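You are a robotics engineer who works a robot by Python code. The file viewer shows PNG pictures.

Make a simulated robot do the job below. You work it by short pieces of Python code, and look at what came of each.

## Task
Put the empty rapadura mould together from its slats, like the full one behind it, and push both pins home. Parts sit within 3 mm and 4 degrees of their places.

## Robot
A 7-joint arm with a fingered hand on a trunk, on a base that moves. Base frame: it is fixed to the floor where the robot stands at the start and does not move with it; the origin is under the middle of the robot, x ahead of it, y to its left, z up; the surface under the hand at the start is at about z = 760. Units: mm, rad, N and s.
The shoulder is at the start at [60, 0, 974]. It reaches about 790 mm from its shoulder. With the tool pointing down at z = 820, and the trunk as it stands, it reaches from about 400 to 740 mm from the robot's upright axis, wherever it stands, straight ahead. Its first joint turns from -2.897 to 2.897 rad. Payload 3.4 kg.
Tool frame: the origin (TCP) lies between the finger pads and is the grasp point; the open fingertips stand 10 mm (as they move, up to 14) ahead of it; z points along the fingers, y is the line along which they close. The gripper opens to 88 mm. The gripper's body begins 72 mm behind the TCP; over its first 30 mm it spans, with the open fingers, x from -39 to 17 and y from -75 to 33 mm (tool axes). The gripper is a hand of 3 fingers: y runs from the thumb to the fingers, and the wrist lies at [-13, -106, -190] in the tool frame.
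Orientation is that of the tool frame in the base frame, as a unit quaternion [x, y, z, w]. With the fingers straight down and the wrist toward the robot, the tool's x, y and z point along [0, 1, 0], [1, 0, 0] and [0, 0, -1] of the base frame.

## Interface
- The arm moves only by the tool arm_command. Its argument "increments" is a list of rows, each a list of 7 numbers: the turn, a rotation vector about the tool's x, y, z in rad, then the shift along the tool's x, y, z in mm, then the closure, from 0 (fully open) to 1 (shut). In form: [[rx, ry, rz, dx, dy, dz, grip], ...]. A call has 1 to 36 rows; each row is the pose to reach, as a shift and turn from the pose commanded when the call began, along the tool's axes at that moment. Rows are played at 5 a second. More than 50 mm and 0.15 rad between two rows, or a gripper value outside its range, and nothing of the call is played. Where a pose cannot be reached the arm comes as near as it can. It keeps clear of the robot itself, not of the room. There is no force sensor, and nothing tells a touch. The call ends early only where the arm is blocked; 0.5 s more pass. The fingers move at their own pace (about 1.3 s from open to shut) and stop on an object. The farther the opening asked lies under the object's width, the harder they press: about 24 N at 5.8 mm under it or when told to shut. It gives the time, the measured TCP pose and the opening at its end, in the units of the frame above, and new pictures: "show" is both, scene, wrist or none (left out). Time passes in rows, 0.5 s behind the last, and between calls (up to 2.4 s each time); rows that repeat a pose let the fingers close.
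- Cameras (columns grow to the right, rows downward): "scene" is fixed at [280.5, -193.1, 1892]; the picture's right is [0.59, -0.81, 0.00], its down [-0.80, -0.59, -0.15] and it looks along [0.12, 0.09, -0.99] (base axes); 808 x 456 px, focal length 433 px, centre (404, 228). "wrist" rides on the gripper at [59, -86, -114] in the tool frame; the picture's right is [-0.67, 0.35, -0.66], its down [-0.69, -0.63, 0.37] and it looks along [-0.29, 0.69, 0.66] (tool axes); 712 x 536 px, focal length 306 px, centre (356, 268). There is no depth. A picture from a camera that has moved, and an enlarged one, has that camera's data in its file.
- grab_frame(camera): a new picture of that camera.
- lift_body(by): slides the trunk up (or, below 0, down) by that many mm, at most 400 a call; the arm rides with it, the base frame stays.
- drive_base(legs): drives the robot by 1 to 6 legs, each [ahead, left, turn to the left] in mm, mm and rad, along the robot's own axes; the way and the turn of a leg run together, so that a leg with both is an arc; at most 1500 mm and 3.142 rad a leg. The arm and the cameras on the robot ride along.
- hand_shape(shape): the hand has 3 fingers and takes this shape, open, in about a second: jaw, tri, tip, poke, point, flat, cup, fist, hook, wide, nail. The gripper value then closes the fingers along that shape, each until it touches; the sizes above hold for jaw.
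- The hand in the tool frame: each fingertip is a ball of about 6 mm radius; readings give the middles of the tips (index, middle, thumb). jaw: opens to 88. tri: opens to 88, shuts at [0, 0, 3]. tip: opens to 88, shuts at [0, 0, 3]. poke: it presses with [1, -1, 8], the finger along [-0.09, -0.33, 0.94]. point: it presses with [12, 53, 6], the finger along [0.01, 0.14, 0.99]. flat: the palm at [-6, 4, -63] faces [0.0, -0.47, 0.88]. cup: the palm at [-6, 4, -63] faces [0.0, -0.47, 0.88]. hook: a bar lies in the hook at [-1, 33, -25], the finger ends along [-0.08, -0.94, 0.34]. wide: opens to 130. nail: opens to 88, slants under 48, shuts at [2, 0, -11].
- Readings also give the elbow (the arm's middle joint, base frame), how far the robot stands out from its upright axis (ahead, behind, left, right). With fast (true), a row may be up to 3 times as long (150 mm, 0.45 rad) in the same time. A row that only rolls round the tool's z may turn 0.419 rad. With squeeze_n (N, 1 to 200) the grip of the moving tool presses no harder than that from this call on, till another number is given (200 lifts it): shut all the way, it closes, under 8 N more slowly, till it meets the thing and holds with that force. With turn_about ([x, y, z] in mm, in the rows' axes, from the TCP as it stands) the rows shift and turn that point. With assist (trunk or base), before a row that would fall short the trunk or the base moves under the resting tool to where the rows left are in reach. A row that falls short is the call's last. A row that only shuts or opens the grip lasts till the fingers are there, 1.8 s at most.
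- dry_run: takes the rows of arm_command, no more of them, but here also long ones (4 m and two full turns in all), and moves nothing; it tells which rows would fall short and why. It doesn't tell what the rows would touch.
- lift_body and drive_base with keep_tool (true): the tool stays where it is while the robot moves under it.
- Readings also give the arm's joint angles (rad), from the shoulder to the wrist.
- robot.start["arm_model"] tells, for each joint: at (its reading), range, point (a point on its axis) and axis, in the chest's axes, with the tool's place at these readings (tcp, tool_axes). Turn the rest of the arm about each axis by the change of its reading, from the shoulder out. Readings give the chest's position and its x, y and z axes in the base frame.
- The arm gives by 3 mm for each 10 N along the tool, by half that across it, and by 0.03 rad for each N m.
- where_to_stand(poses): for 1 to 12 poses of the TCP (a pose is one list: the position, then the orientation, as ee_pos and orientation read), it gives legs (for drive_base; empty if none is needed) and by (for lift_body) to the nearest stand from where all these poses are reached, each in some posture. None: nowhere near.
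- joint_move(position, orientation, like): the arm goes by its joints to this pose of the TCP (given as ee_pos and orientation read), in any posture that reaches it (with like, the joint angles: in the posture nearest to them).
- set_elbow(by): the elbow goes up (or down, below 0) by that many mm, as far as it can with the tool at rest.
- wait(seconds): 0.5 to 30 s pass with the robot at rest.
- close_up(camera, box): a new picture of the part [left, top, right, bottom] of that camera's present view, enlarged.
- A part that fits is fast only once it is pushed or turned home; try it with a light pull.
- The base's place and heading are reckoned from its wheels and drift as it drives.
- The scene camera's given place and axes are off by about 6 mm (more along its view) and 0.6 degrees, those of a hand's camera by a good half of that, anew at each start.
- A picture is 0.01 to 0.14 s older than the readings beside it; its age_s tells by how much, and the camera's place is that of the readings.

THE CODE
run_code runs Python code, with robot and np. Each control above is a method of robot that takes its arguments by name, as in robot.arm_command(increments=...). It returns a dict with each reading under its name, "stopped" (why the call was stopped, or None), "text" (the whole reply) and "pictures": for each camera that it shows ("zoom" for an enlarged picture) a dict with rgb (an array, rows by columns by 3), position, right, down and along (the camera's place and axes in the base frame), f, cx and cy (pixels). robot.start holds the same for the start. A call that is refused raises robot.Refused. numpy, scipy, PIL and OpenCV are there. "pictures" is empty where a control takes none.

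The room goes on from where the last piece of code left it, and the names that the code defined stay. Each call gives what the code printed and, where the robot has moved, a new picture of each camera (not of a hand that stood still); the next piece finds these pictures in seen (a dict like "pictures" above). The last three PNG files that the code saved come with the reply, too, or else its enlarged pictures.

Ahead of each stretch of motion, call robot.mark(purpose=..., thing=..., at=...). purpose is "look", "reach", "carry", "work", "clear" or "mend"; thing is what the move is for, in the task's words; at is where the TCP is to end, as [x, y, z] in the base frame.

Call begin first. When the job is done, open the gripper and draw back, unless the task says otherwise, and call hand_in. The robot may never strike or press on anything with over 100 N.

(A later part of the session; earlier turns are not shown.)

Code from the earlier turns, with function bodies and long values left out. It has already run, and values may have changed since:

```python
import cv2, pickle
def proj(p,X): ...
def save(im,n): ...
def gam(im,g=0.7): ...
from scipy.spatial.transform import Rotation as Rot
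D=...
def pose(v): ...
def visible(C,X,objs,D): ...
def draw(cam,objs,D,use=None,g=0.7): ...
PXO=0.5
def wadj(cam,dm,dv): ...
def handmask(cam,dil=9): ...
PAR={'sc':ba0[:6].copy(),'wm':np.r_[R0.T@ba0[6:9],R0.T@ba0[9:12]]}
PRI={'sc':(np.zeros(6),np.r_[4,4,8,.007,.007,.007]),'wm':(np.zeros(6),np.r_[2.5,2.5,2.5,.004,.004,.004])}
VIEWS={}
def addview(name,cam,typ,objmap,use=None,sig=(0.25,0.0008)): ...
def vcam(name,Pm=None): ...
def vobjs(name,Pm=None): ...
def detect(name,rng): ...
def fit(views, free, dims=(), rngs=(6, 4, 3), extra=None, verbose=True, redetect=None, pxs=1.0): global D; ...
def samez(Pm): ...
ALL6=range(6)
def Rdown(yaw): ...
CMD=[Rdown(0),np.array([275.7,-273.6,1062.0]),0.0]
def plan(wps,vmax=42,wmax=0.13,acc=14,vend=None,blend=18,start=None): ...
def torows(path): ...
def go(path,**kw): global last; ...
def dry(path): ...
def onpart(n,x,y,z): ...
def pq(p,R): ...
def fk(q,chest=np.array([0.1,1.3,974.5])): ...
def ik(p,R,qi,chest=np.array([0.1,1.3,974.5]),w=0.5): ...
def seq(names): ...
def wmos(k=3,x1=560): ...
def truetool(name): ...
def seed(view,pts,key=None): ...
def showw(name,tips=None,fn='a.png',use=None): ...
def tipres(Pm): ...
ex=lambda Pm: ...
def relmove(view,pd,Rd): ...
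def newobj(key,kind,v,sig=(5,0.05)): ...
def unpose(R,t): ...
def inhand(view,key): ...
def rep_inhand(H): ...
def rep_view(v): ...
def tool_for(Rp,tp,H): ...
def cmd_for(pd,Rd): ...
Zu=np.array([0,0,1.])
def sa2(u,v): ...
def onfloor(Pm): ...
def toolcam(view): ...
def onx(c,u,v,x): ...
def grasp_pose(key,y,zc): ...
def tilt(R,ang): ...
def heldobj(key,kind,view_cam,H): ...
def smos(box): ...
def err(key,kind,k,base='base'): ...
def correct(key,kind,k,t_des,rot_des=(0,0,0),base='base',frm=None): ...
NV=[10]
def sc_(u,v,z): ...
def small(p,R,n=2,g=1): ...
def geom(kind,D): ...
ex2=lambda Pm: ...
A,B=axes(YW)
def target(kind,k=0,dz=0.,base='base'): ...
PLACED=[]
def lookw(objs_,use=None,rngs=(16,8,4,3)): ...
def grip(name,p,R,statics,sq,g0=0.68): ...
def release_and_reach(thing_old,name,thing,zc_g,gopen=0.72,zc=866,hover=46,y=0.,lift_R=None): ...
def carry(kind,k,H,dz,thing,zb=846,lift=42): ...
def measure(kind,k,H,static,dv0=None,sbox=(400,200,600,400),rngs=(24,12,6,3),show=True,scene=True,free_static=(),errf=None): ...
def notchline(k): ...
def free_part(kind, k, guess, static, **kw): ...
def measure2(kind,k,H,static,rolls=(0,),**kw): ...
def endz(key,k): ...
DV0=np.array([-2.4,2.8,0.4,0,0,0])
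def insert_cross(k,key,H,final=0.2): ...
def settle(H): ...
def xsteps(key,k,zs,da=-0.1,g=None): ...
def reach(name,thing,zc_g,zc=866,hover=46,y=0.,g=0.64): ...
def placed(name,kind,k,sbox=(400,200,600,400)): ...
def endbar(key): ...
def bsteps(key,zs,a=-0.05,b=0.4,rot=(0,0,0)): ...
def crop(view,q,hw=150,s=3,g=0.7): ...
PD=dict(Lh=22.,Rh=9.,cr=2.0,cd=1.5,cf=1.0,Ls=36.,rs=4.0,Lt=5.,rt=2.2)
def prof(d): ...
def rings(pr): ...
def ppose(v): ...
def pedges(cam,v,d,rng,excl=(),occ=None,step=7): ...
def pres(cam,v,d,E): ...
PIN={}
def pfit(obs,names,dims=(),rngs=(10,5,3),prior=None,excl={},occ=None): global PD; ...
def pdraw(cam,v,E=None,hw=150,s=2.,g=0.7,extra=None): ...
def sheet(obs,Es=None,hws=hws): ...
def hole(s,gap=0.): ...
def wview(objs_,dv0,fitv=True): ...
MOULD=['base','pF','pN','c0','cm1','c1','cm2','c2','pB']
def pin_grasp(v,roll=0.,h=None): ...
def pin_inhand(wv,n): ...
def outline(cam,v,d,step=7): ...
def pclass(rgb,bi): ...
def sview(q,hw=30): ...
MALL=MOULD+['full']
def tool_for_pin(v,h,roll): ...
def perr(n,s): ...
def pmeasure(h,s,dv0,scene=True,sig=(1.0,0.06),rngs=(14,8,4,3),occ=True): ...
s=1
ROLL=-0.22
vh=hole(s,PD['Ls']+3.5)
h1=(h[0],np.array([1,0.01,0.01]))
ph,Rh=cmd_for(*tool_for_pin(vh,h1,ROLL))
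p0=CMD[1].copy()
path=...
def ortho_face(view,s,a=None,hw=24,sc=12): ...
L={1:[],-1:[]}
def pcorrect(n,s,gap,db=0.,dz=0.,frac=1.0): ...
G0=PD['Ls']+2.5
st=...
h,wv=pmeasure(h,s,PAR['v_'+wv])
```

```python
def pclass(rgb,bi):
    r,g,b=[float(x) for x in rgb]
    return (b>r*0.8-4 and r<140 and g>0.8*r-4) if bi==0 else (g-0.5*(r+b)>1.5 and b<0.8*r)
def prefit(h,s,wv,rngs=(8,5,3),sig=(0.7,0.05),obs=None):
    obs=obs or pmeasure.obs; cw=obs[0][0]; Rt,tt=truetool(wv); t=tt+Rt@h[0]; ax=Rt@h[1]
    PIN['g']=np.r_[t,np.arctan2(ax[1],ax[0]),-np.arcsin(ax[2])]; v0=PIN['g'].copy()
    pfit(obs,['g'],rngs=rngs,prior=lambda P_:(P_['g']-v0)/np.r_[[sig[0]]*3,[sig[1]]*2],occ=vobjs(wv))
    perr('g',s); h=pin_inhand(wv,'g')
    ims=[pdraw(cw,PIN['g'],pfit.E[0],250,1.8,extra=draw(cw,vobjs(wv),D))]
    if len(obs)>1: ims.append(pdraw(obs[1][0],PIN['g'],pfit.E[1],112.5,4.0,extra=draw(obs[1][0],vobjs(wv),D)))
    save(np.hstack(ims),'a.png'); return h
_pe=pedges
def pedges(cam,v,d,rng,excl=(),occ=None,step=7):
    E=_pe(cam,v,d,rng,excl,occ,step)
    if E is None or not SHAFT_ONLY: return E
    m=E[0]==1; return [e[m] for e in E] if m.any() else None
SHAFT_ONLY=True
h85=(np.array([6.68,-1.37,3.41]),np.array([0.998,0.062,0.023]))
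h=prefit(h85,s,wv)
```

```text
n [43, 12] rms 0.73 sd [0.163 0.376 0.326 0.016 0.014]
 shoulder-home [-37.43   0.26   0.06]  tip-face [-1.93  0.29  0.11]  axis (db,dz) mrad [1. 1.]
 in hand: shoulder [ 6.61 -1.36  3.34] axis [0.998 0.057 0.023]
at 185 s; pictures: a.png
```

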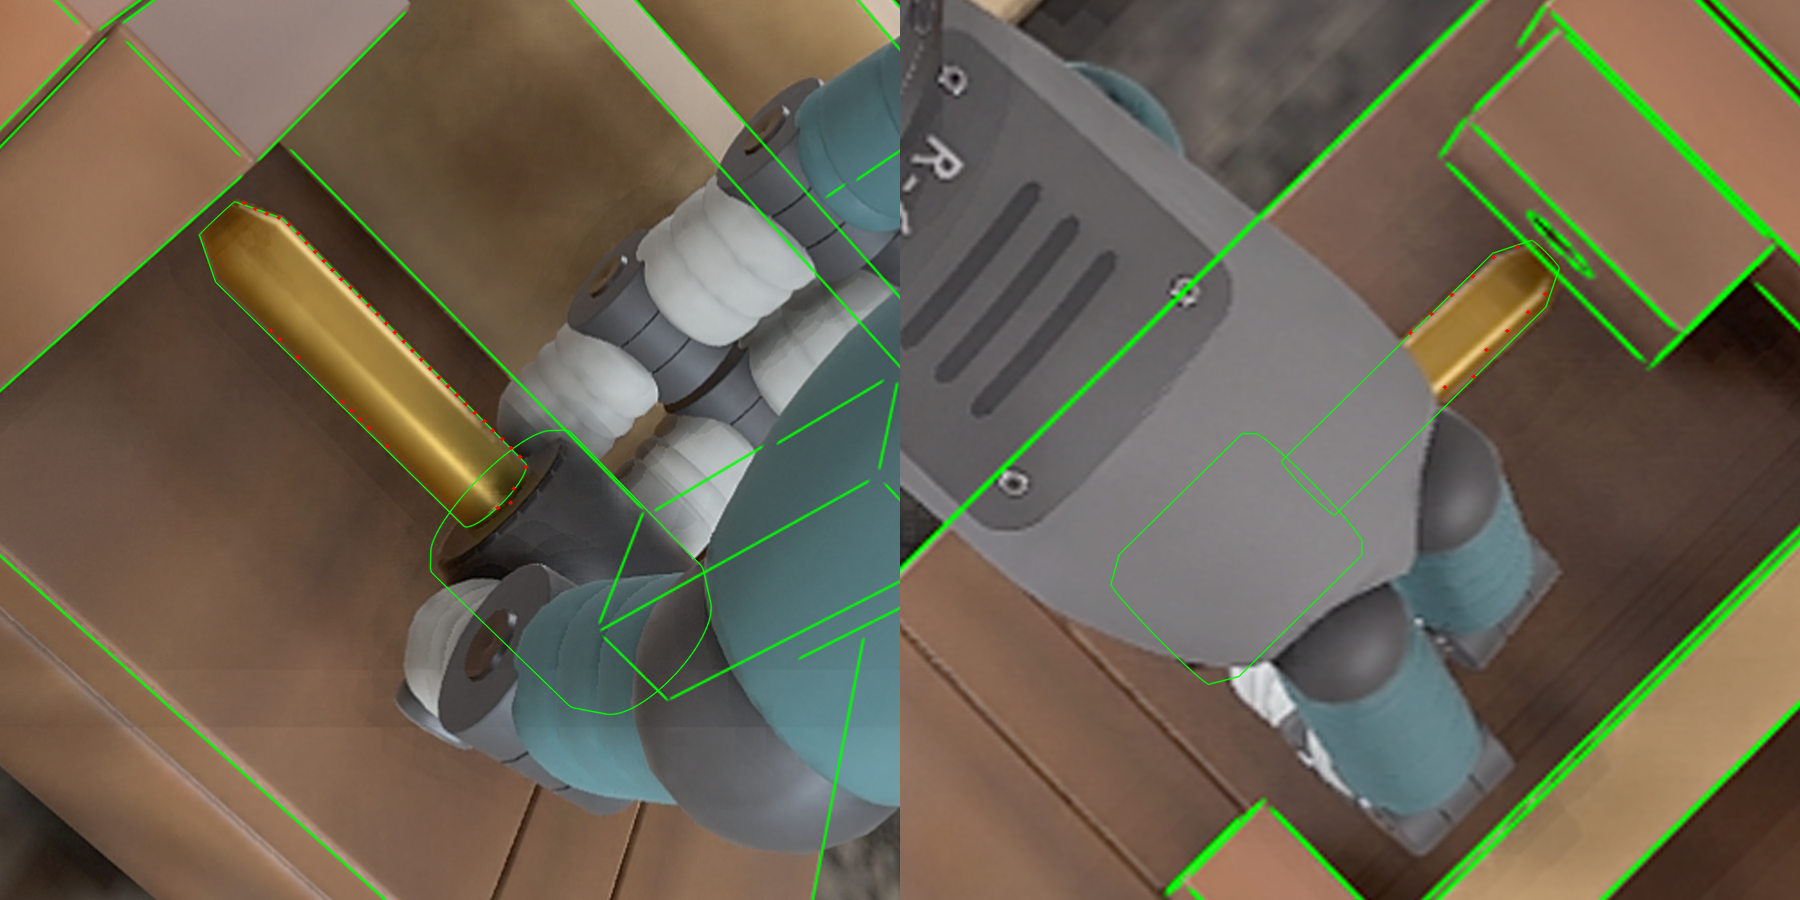

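```python
robot.mark(purpose='work',thing='pin',at=[float(x) for x in CMD[1]+37*A])
st=[pcorrect('g',s,g_,0.2,0.15,0.) for g_ in (35.5,32,27.5,23.5)]
r=go(st)
h,wv=pmeasure(h,s,PAR['v_'+wv],sig=(0.7,0.04),rngs=(8,5,3))
```

```text
rows 4 stopped None t 186.5 pos [ 387.1 -201.2  807.4] meas-cmd [-0.43 -1.7   0.83] rot(mrad) [-0.8 -5.3 -3.6] w 12.5
 tips [[5.0, 9.9, 3.6], [-10.3, 9.5, 2.5], [-0.2, -14.6, 1.3]] q [-0.03, 0.382, -0.208, 2.155, -1.1, 0.922, 2.361] chest [-0.4, 0.9, 974.4] base [-3.5, 1.1, 0.001]
n 513 rms 0.6 med 0.36
 view w87 dv [-2.2634  2.371  -0.2002 -0.0001  0.0008 -0.001 ] true-cmd [-1.17 -0.64  0.5 ] [ 1.4 -3.8 -3.1]
n [23, 4] rms 0.59 sd [0.2   0.402 0.343 0.021 0.018]
 shoulder-home [-23.99  -0.53  -0.04]  tip-face [11.5  -0.08  0.07]  axis (db,dz) mrad [13.  3.]
 in hand: shoulder [ 6.67 -1.39  3.24] axis [0.999 0.046 0.018]
at 187 s; pictures: scene, wrist, a.png
```

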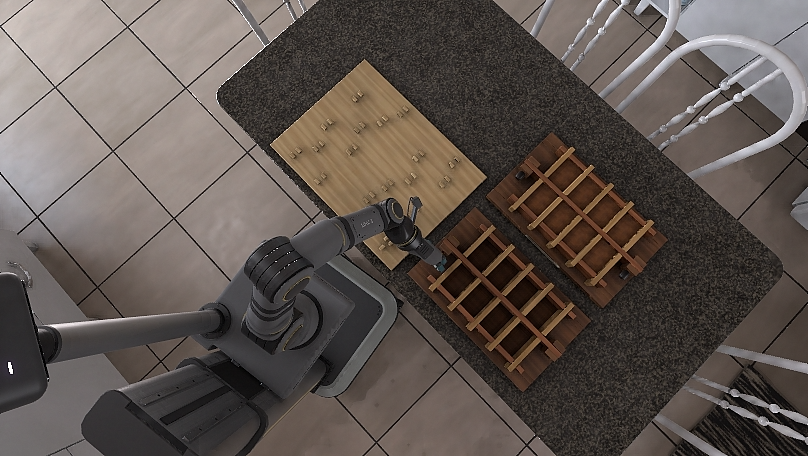

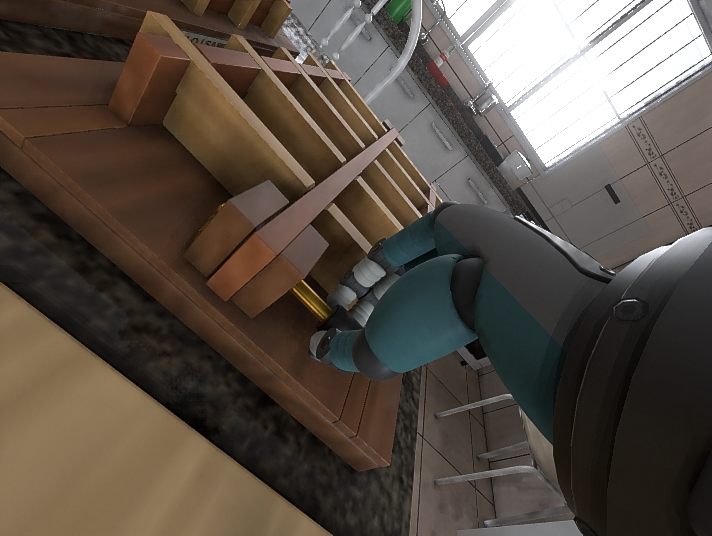

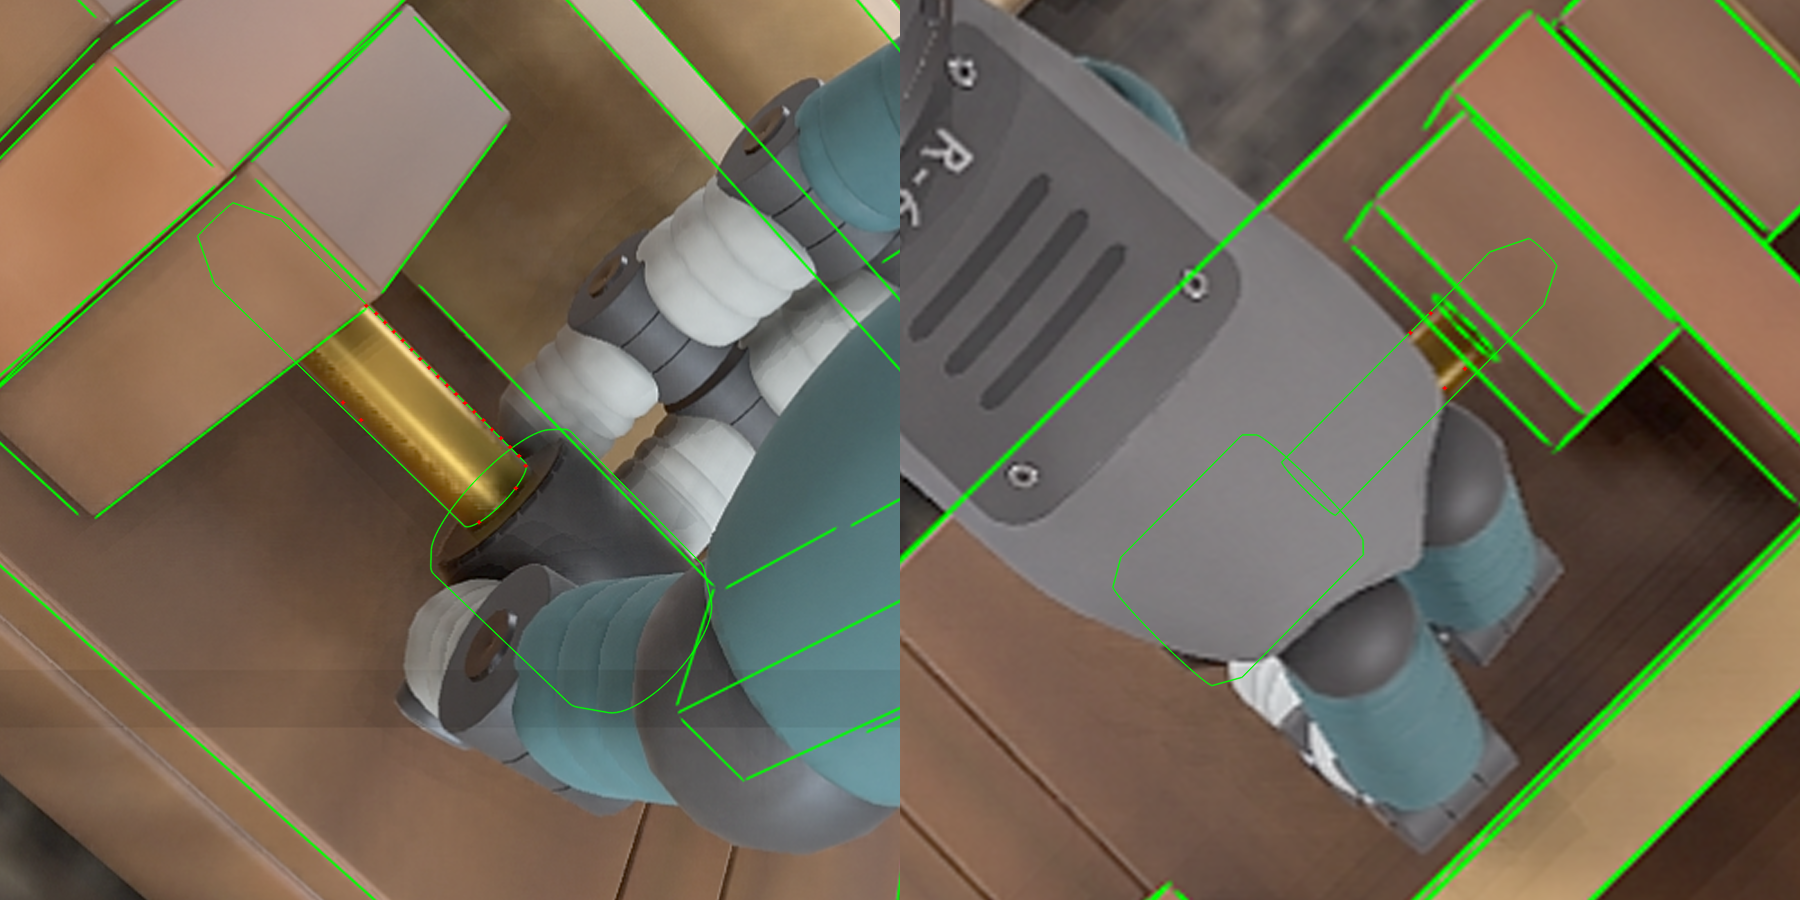

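```python
st=[pcorrect('g',s,g_,0.2,0.15,0.) for g_ in (21,17.5,13.5,9.5,6.5)]
r=go(st)
h,wv=pmeasure(h,s,PAR['v_'+wv],sig=(0.7,0.02),rngs=(8,5,3),scene=False)
```

```text
rows 5 stopped None t 188.1 pos [ 405.4 -201.7  806.2] meas-cmd [ 0.5   0.01 -0.56] rot(mrad) [-0.9 -7.3 -3.4] w 12.5
 tips [[3.8, 11.8, 3.0], [-10.3, 9.5, 2.5], [-0.2, -14.6, 1.3]] q [-0.023, 0.431, -0.202, 2.079, -1.072, 0.932, 2.327] chest [-0.7, 0.8, 974.4] base [-3.5, 1.1, 0.001]
n 530 rms 0.66 med 0.46
 view w88 dv [-2.4469  2.3451  0.5074  0.0002 -0.0006  0.0023] true-cmd [-1.33  0.88  0.4 ] [ 1.2 -4.8 -2.5]
n [4] rms 0.29 sd [0.296 0.527 0.478 0.02  0.02 ]
 shoulder-home [-6.93  1.62  0.14]  tip-face [28.57  2.12  0.26]  axis (db,dz) mrad [14.  3.]
 in hand: shoulder [ 6.65 -1.31  3.17] axis [0.999 0.045 0.018]
at 188 s; pictures: scene, wrist, a.png
```

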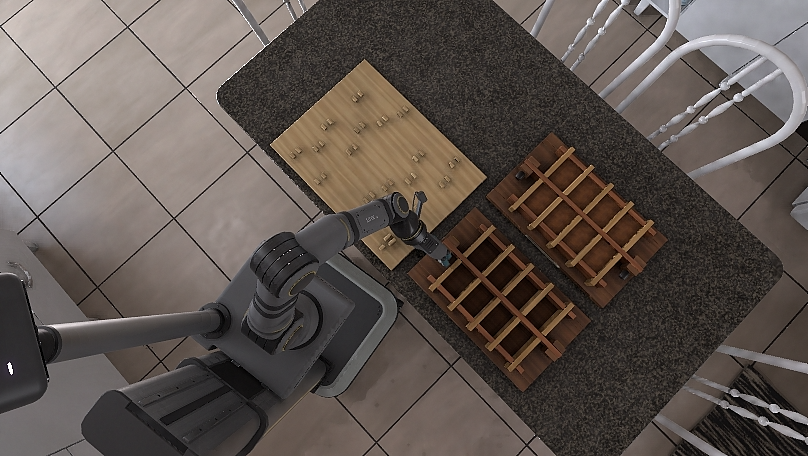

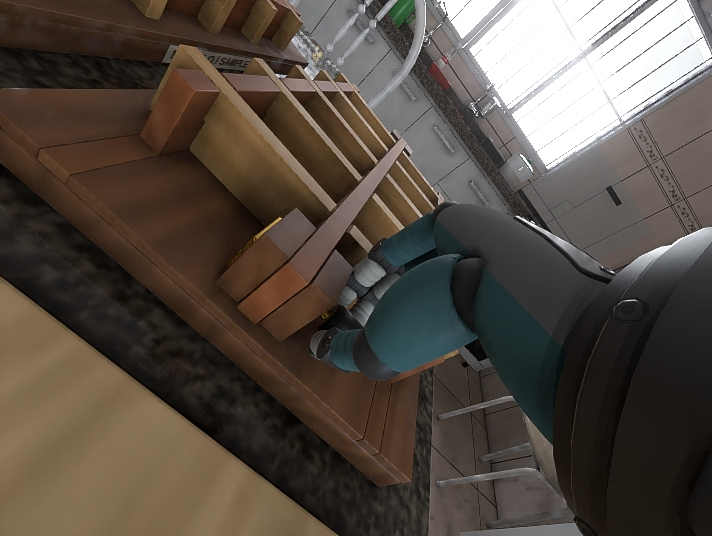

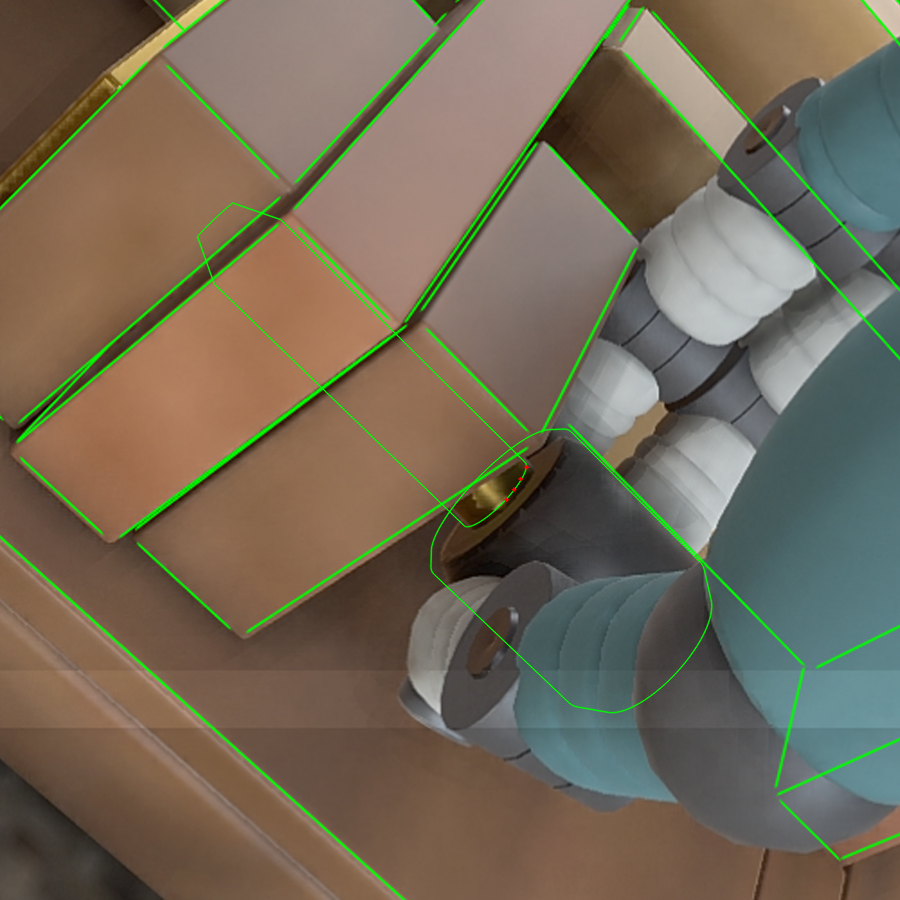

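```python
def recheck(sbox=(400,200,600,400),show=True):
    NV[0]+=1; sv=f'sp{NV[0]}'; b0=PAR['base'].copy(); names=[p_[0] for p_ in PLACED]
    addview(sv,smos(list(sbox)),'s',['base']+names)
    for n,kd,kk in PLACED: PRI[n]=(PAR[n].copy(),np.r_[2,2,0.3,0.003,0.01,0.01])
    fr={n:ALL6 for n in names}; fr['base']=[0,1,5]
    fit([sv],fr,rngs=(6,3)); print(' base moved',(PAR['base']-b0).round(4))
    for n,kd,kk in PLACED: print(n,end=''); err(n,kd,kk)
    if show: save(draw(vcam(sv),vobjs(sv),D),'b.png')
    return sv
BASE0=PAR['base'].copy()
sv=recheck()
fit([wv],{'v_'+wv:ALL6},rngs=(8,4,3)); rep_view(wv)
pmeasure.obs=[(vcam(wv),'g','w')]; h=prefit(h,s,wv,sig=(0.5,0.02))
```

```text
n 1039 rms 0.48 med 0.22
 base moved [-0.0049  0.0038  0.      0.      0.      0.    ]
pF part-target in base axes: t [-0.02  0.5   0.21] rot mrad [ 0.6 -1.2 -1.2]
pN part-target in base axes: t [0.71 0.45 0.01] rot mrad [  0.1 -10.7  -0.1]
c0 part-target in base axes: t [-0.21  0.5  -0.05] rot mrad [ 0.3 -0.1 -0.7]
cm1 part-target in base axes: t [-0.24  0.51  0.07] rot mrad [-1.  -0.2  0.1]
c1 part-target in base axes: t [-0.2   0.44  0.04] rot mrad [ 1.1 -0.5 -0.7]
cm2 part-target in base axes: t [-0.19  0.48 -0.06] rot mrad [-0.6 -0.1 -0.6]
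c2 part-target in base axes: t [-0.08  0.43  0.11] rot mrad [-0.7  0.1  0.1]
pB part-target in base axes: t [ 0.16  0.08 -0.07] rot mrad [ 0.1 -5.8 -2.6]
n 532 rms 0.65 med 0.39
 view w88 dv [-2.1336  1.2827  0.3022  0.0001  0.      0.0014] true-cmd [-1.02 -0.18  0.19] [ 1.1 -4.2 -3.4]
n [4] rms 0.17 sd [0.224 0.396 0.361 0.02  0.02 ]
 shoulder-home [-6.45  0.66 -0.11]  tip-face [29.05  1.16 -0.03]  axis (db,dz) mrad [14.  2.]
 in hand: shoulder [ 6.64 -1.36  3.2 ] axis [0.999 0.045 0.019]
at 188 s; pictures: b.png, a.png
```

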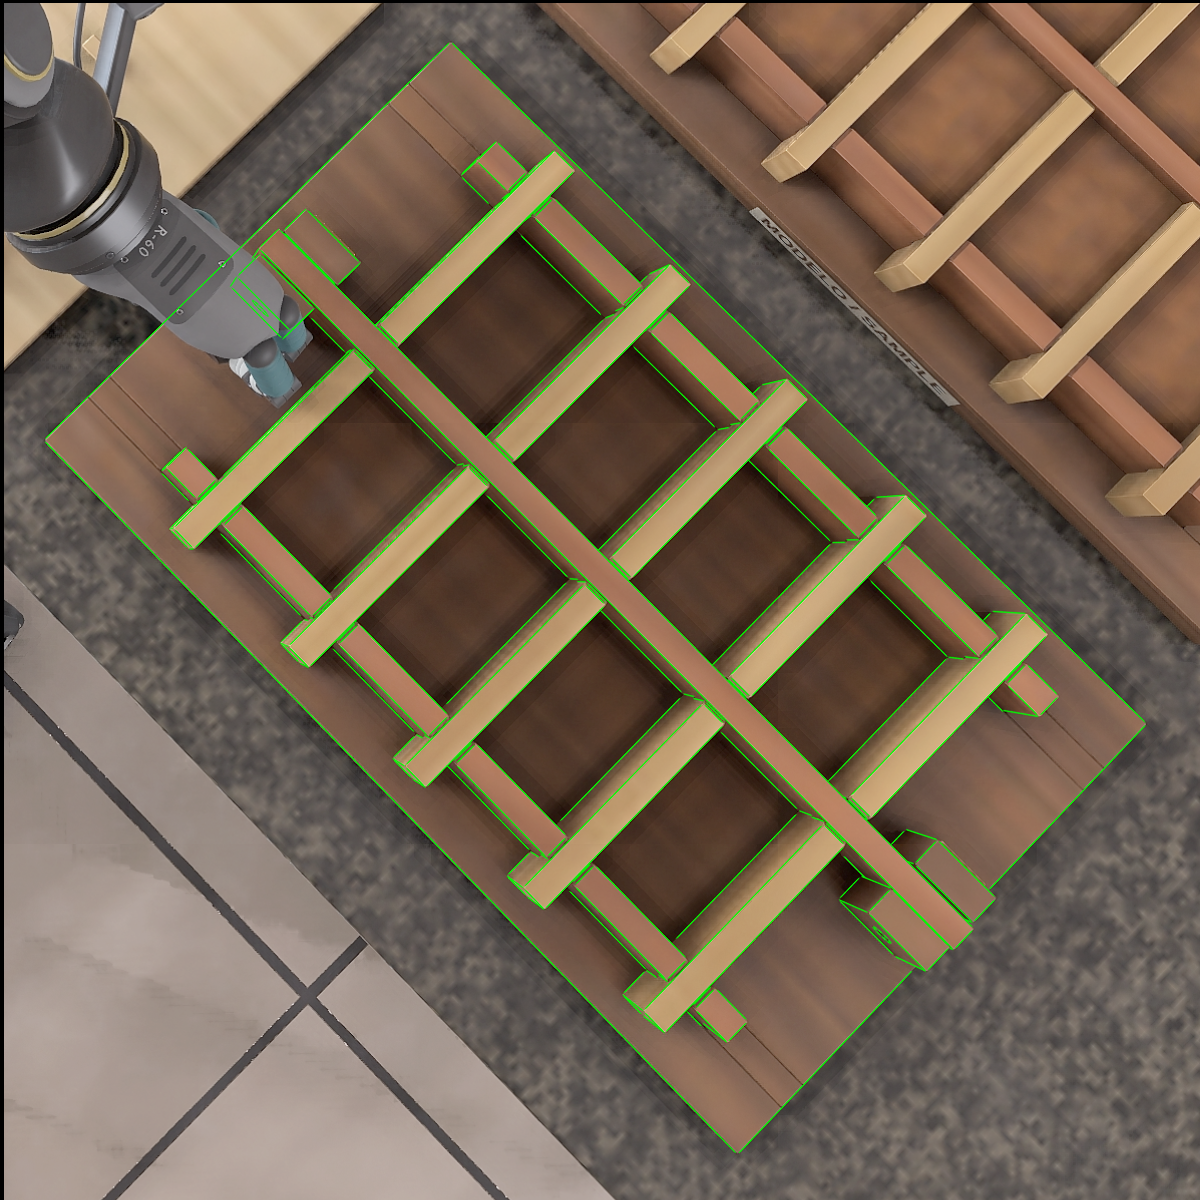

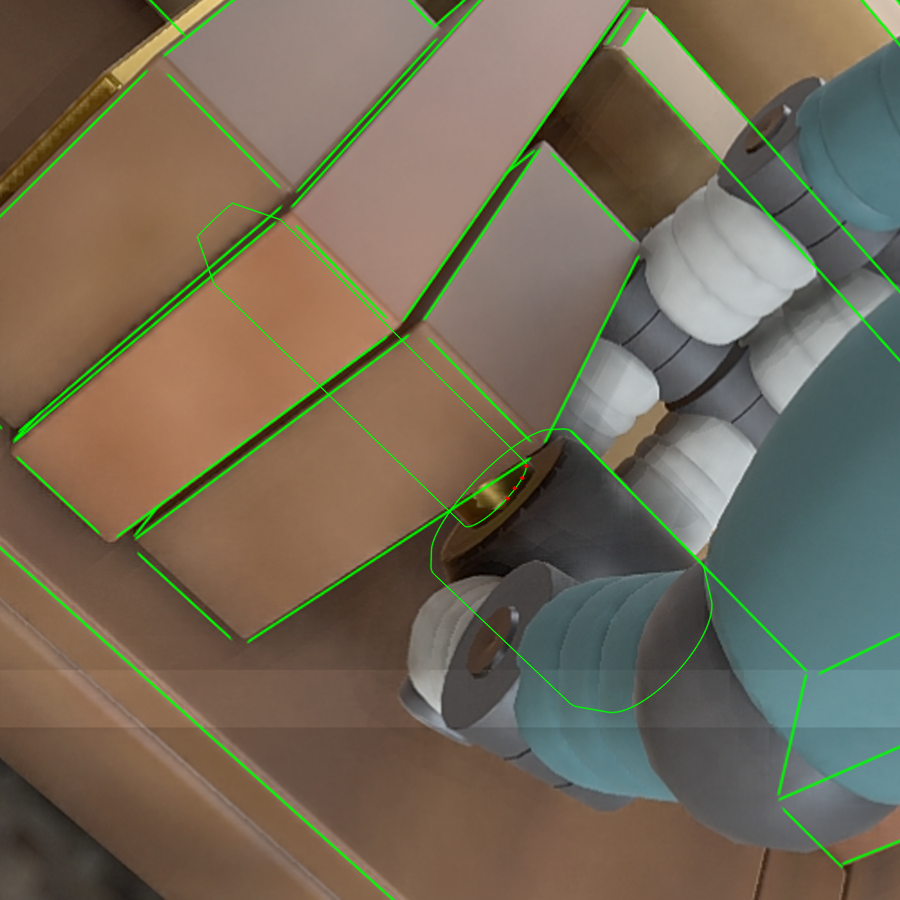

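```python
p0=CMD[1].copy(); R0=CMD[0].copy(); vg=PIN['g'].copy(); wv_prev=wv
p1_=p0-7.8*A-0.4*B
robot.mark(purpose='work',thing='pin',at=[float(x) for x in p1_+8*A])
r=go([(p0,R0,0.72),(p0-4*A-0.2*B,R0,0.72),(p1_,R0,0.72),(p1_,R0,1.0)],squeeze_n=14)
wv=wview(MALL,PAR['v_'+wv]); cw=vcam(wv)
PIN['g']=hole(s,6.45); h=pin_inhand(wv,'g')
save(np.hstack([pdraw(cw,PIN['g'],None,220,2.0,extra=draw(cw,vobjs(wv),D)),pdraw(sview(PIN['g'][:3]),PIN['g'],None,110,4.0)]),'a.png')
```

```text
rows 4 stopped None t 191.0 pos [ 396.3 -200.9  807.2] meas-cmd [-0.84 -0.1   0.44] rot(mrad) [-0.9 -7.3 -3.4] w 9.0
 tips [[4.8, 10.8, 4.1], [-8.8, 8.9, 2.6], [-0.4, -14.4, 2.8]] q [-0.028, 0.405, -0.206, 2.117, -1.084, 0.927, 2.342] chest [-0.6, 0.9, 974.4] base [-3.5, 1.1, 0.001]
n 567 rms 0.64 med 0.36
 view w90 dv [-0.2015  2.2605 -1.1543  0.0006 -0.0001 -0.0001] true-cmd [-1.29 -0.16  0.7 ] [ 1.  -4.4 -3.7]
 in hand: shoulder [14.68 -0.76  3.83] axis [0.998 0.057 0.024]
at 191 s; pictures: scene, wrist, a.png
```

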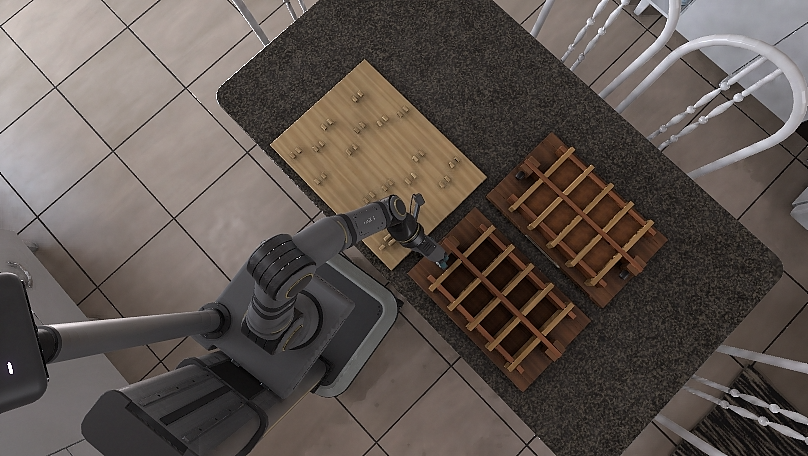

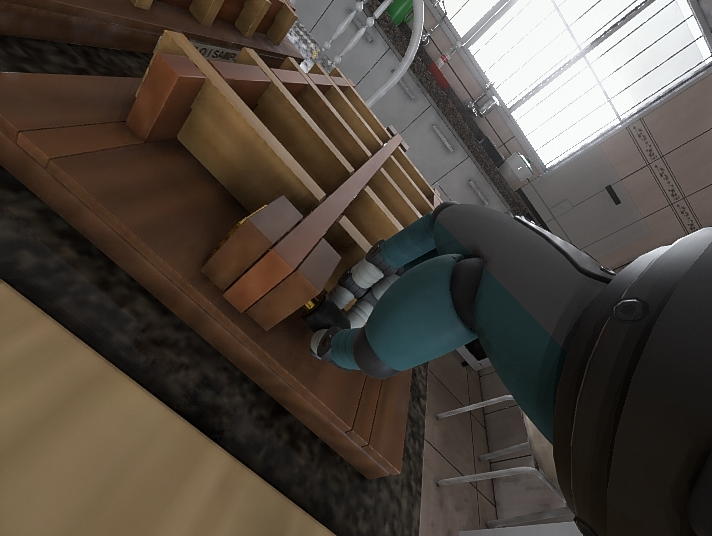

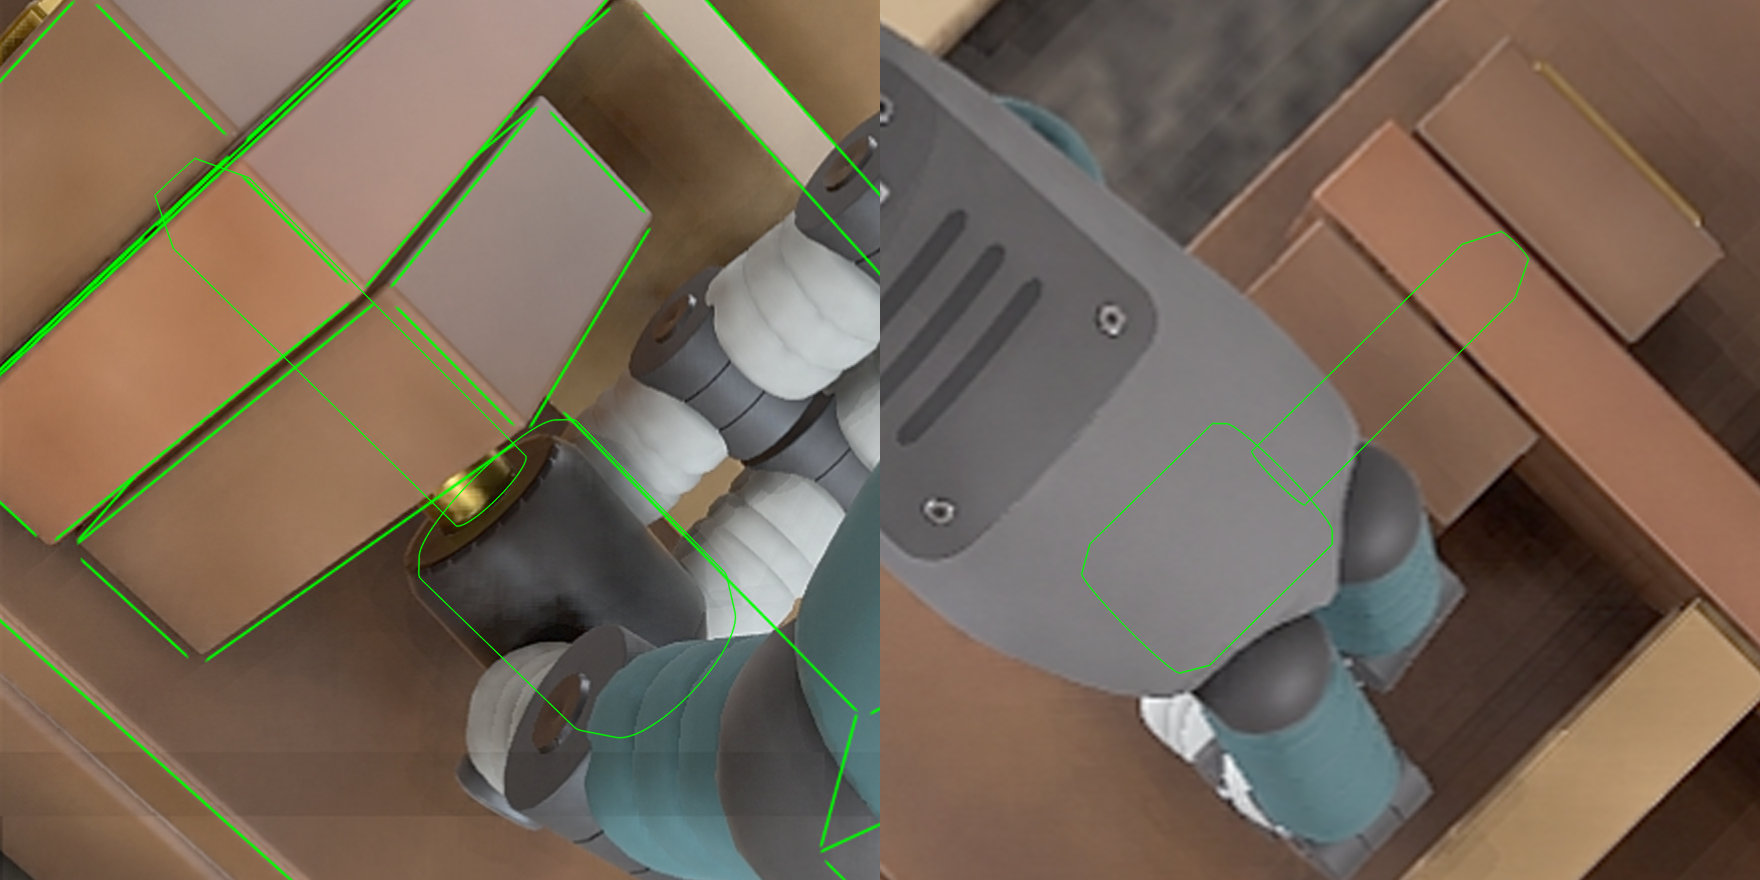

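```python
p0=CMD[1].copy()
r=go([(p0+1.5*A-0.6*B,R0,1.0),(p0+4*A-0.7*B,R0,1.0),(p0+6.5*A-0.7*B,R0,1.0),(p0+8*A-0.7*B,R0,1.0)])
def headview(s,gap,dv0):
    wv=wview(MALL,dv0); cw=vcam(wv)
    PIN['g']=hole(s,gap); h=pin_inhand(wv,'g')
    save(np.hstack([pdraw(cw,PIN['g'],None,220,2.0,extra=draw(cw,vobjs(wv),D)),pdraw(sview(PIN['g'][:3]),PIN['g'],None,110,4.0)]),'a.png'); return wv
wv=headview(s,0,DV0*0.7)
```

```text
rows 4 stopped None t 192.2 pos [ 402.7 -203.6  809.2] meas-cmd [-2.21 -0.77  2.44] rot(mrad) [-0.8 -5.5 -5.6] w 8.9
 tips [[4.5, 10.5, 4.0], [-8.8, 8.9, 2.6], [-0.5, -13.5, 1.6]] q [-0.023, 0.424, -0.206, 2.084, -1.073, 0.93, 2.325] chest [-1.0, 0.9, 974.4] base [-3.5, 1.1, 0.001]
n 539 rms 0.61 med 0.35
 view w91 dv [-2.9991  2.7656  0.7396 -0.0005 -0.0001  0.0003] true-cmd [-3.38 -0.69  1.66] [ 0.7 -5.3 -4.2]
 in hand: shoulder [15.18 -2.49  4.45] axis [0.998 0.057 0.025]
at 192 s; pictures: scene, wrist, a.png
```

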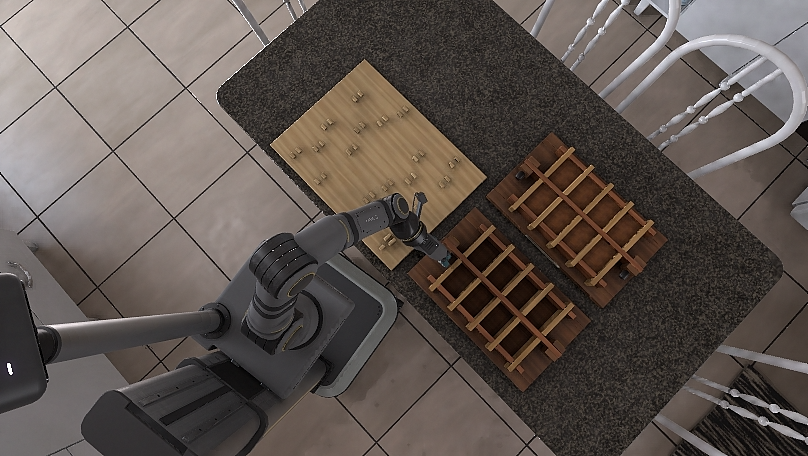

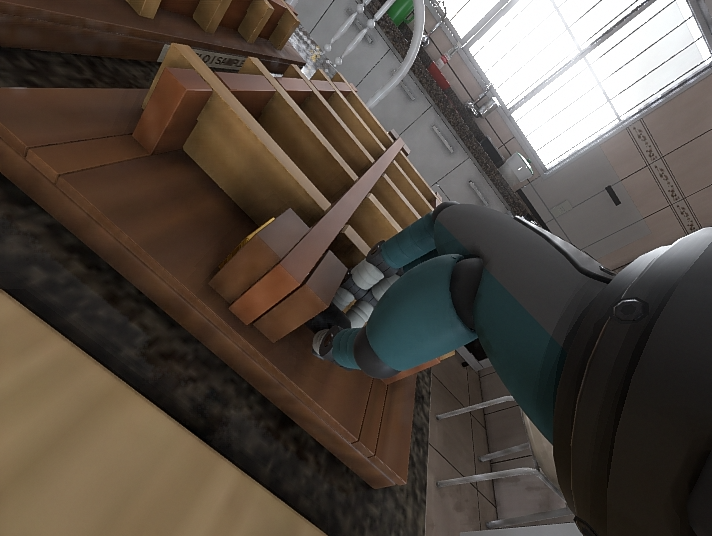

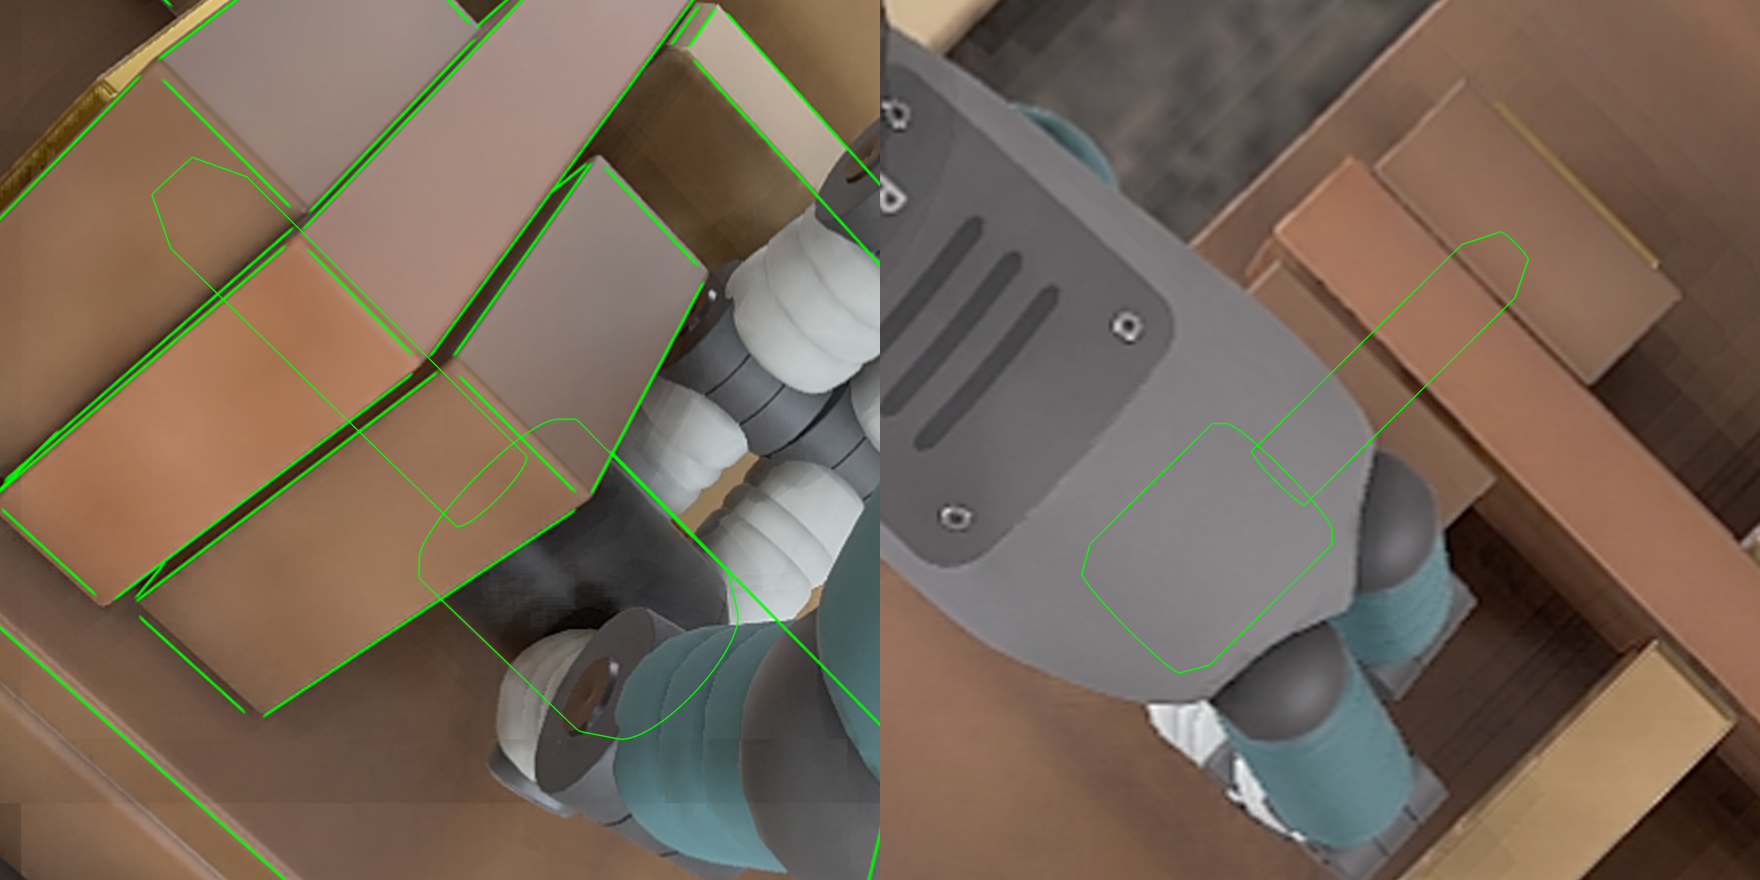

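```python
def zoomcam(box,wv):
    z=robot.close_up(camera='wrist',box=box)['pictures']['zoom']; return wadj(z,PAR['wm'],PAR['v_'+wv]) if False else z
def crop_abs(view,c,hw,s_,pins=(),g=0.5):
    cam=vcam(view); M=np.array([[s_,0,-s_*(c[0]-hw)],[0,s_,-s_*(c[1]-hw)]],float)
    im=cv2.warpAffine(gam(cam['rgb'],g),M,(int(2*hw*s_),int(2*hw*s_)),flags=cv2.INTER_CUBIC)
    for v_,col in pins:
        hl=outline(cam,v_,PD)[1][0]; cv2.polylines(im,[(((hl-PXO)*s_+M[:,2])*16).astype(np.int32)],True,col,1,cv2.LINE_AA,4)
    return im
c=proj(vcam(wv),hole(s,10)[:3])
v90=hole(s,6.45); v90[:3]+=1.1*B
save(np.hstack([crop_abs('w90',c,110,4,[(v90,(0,255,0))]),crop_abs(wv,c,110,4,[(hole(s,0),(0,255,0))])]),'a.png')
```

```text
at 192 s; pictures: a.png
```

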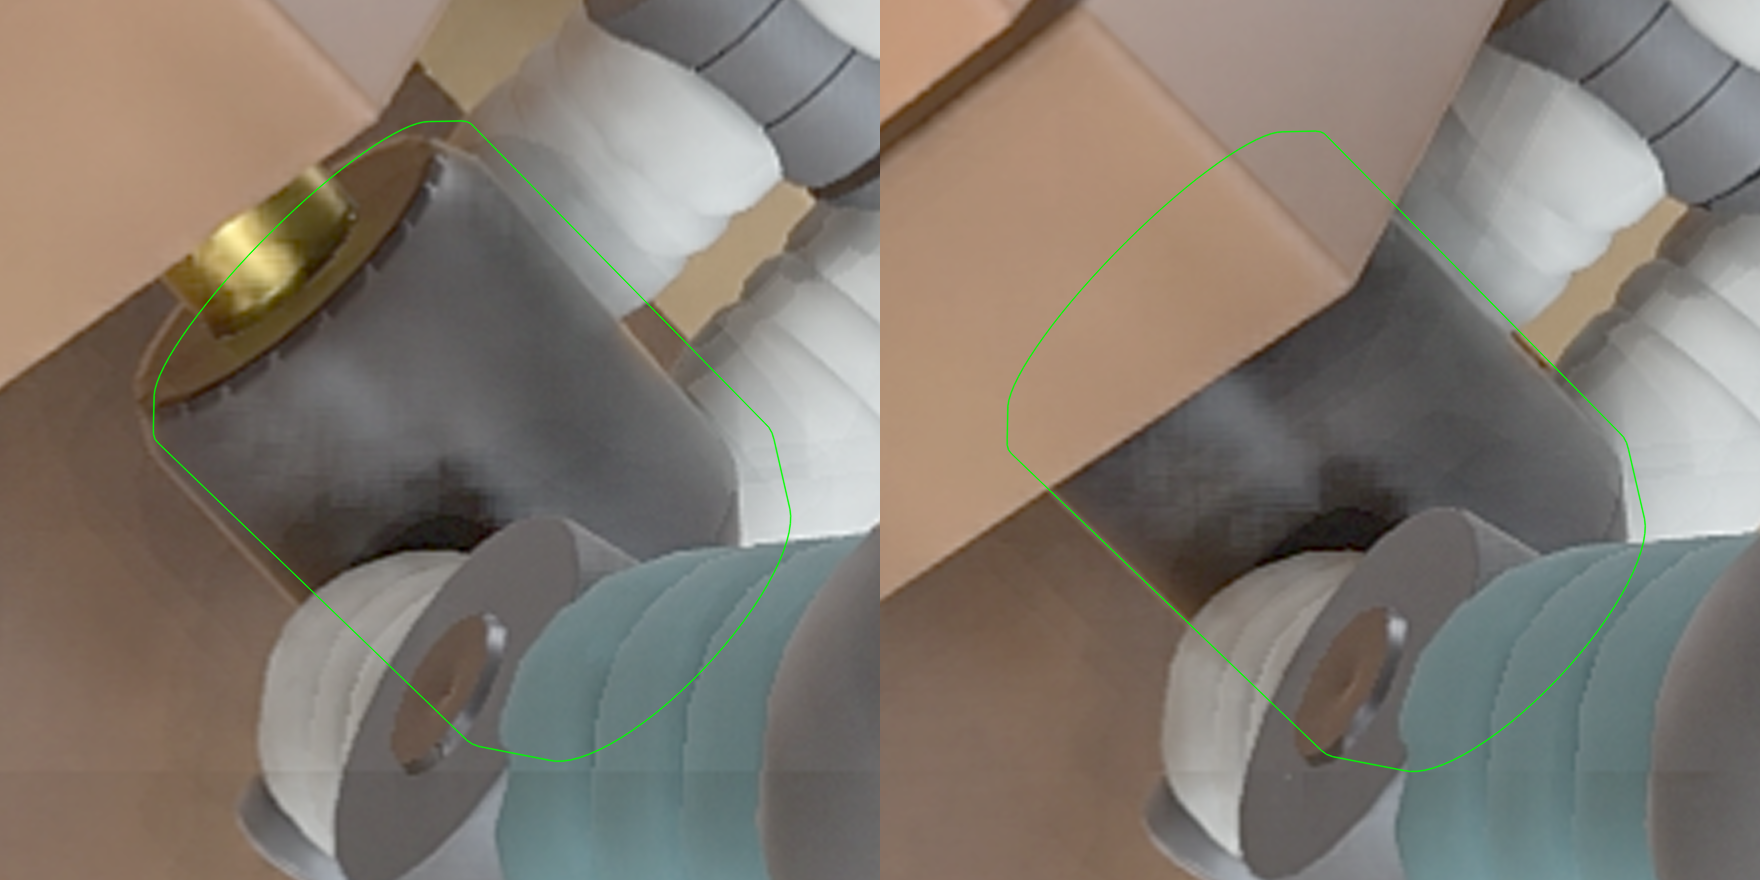

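```python
p0=CMD[1].copy(); w_home=wv
robot.mark(purpose='work',thing='pin',at=[float(x) for x in p0-5.5*A])
r=go([(p0-1.5*A,R0,1.0),(p0-2*A,R0,1.0),(p0-4*A,R0,1.0),(p0-5.5*A,R0,1.0)],squeeze_n=2)
wv=wview(MALL,DV0*0.7); PIN['g']=hole(s,0); pin_inhand(wv,'g')
save(np.hstack([crop_abs(w_home,c,110,4,[(hole(s,0),(0,255,0))]),crop_abs(wv,c,110,4,[(hole(s,0),(0,255,0))])]),'a.png')
```

```text
rows 4 stopped None t 193.4 pos [ 401.1 -203.4  809.3] meas-cmd [ 1.61 -1.49  2.54] rot(mrad) [-2.9 -7.2 -3.4] w 9.0
 tips [[4.7, 10.6, 3.7], [-8.8, 8.9, 2.6], [-0.2, -15.2, 3.4]] q [-0.026, 0.414, -0.208, 2.1, -1.08, 0.927, 2.334] chest [-0.3, 0.9, 974.4] base [-3.4, 1.1, 0.001]
n 534 rms 0.68 med 0.44
 view w92 dv [-0.8841  2.9547  0.7283 -0.0018 -0.0003  0.0001] true-cmd [0.67 0.03 1.57] [ 0.1 -7.  -2.8]
 in hand: shoulder [16.71 -1.01  4.74] axis [0.998 0.058 0.027]
at 193 s; pictures: scene, wrist, a.png
```

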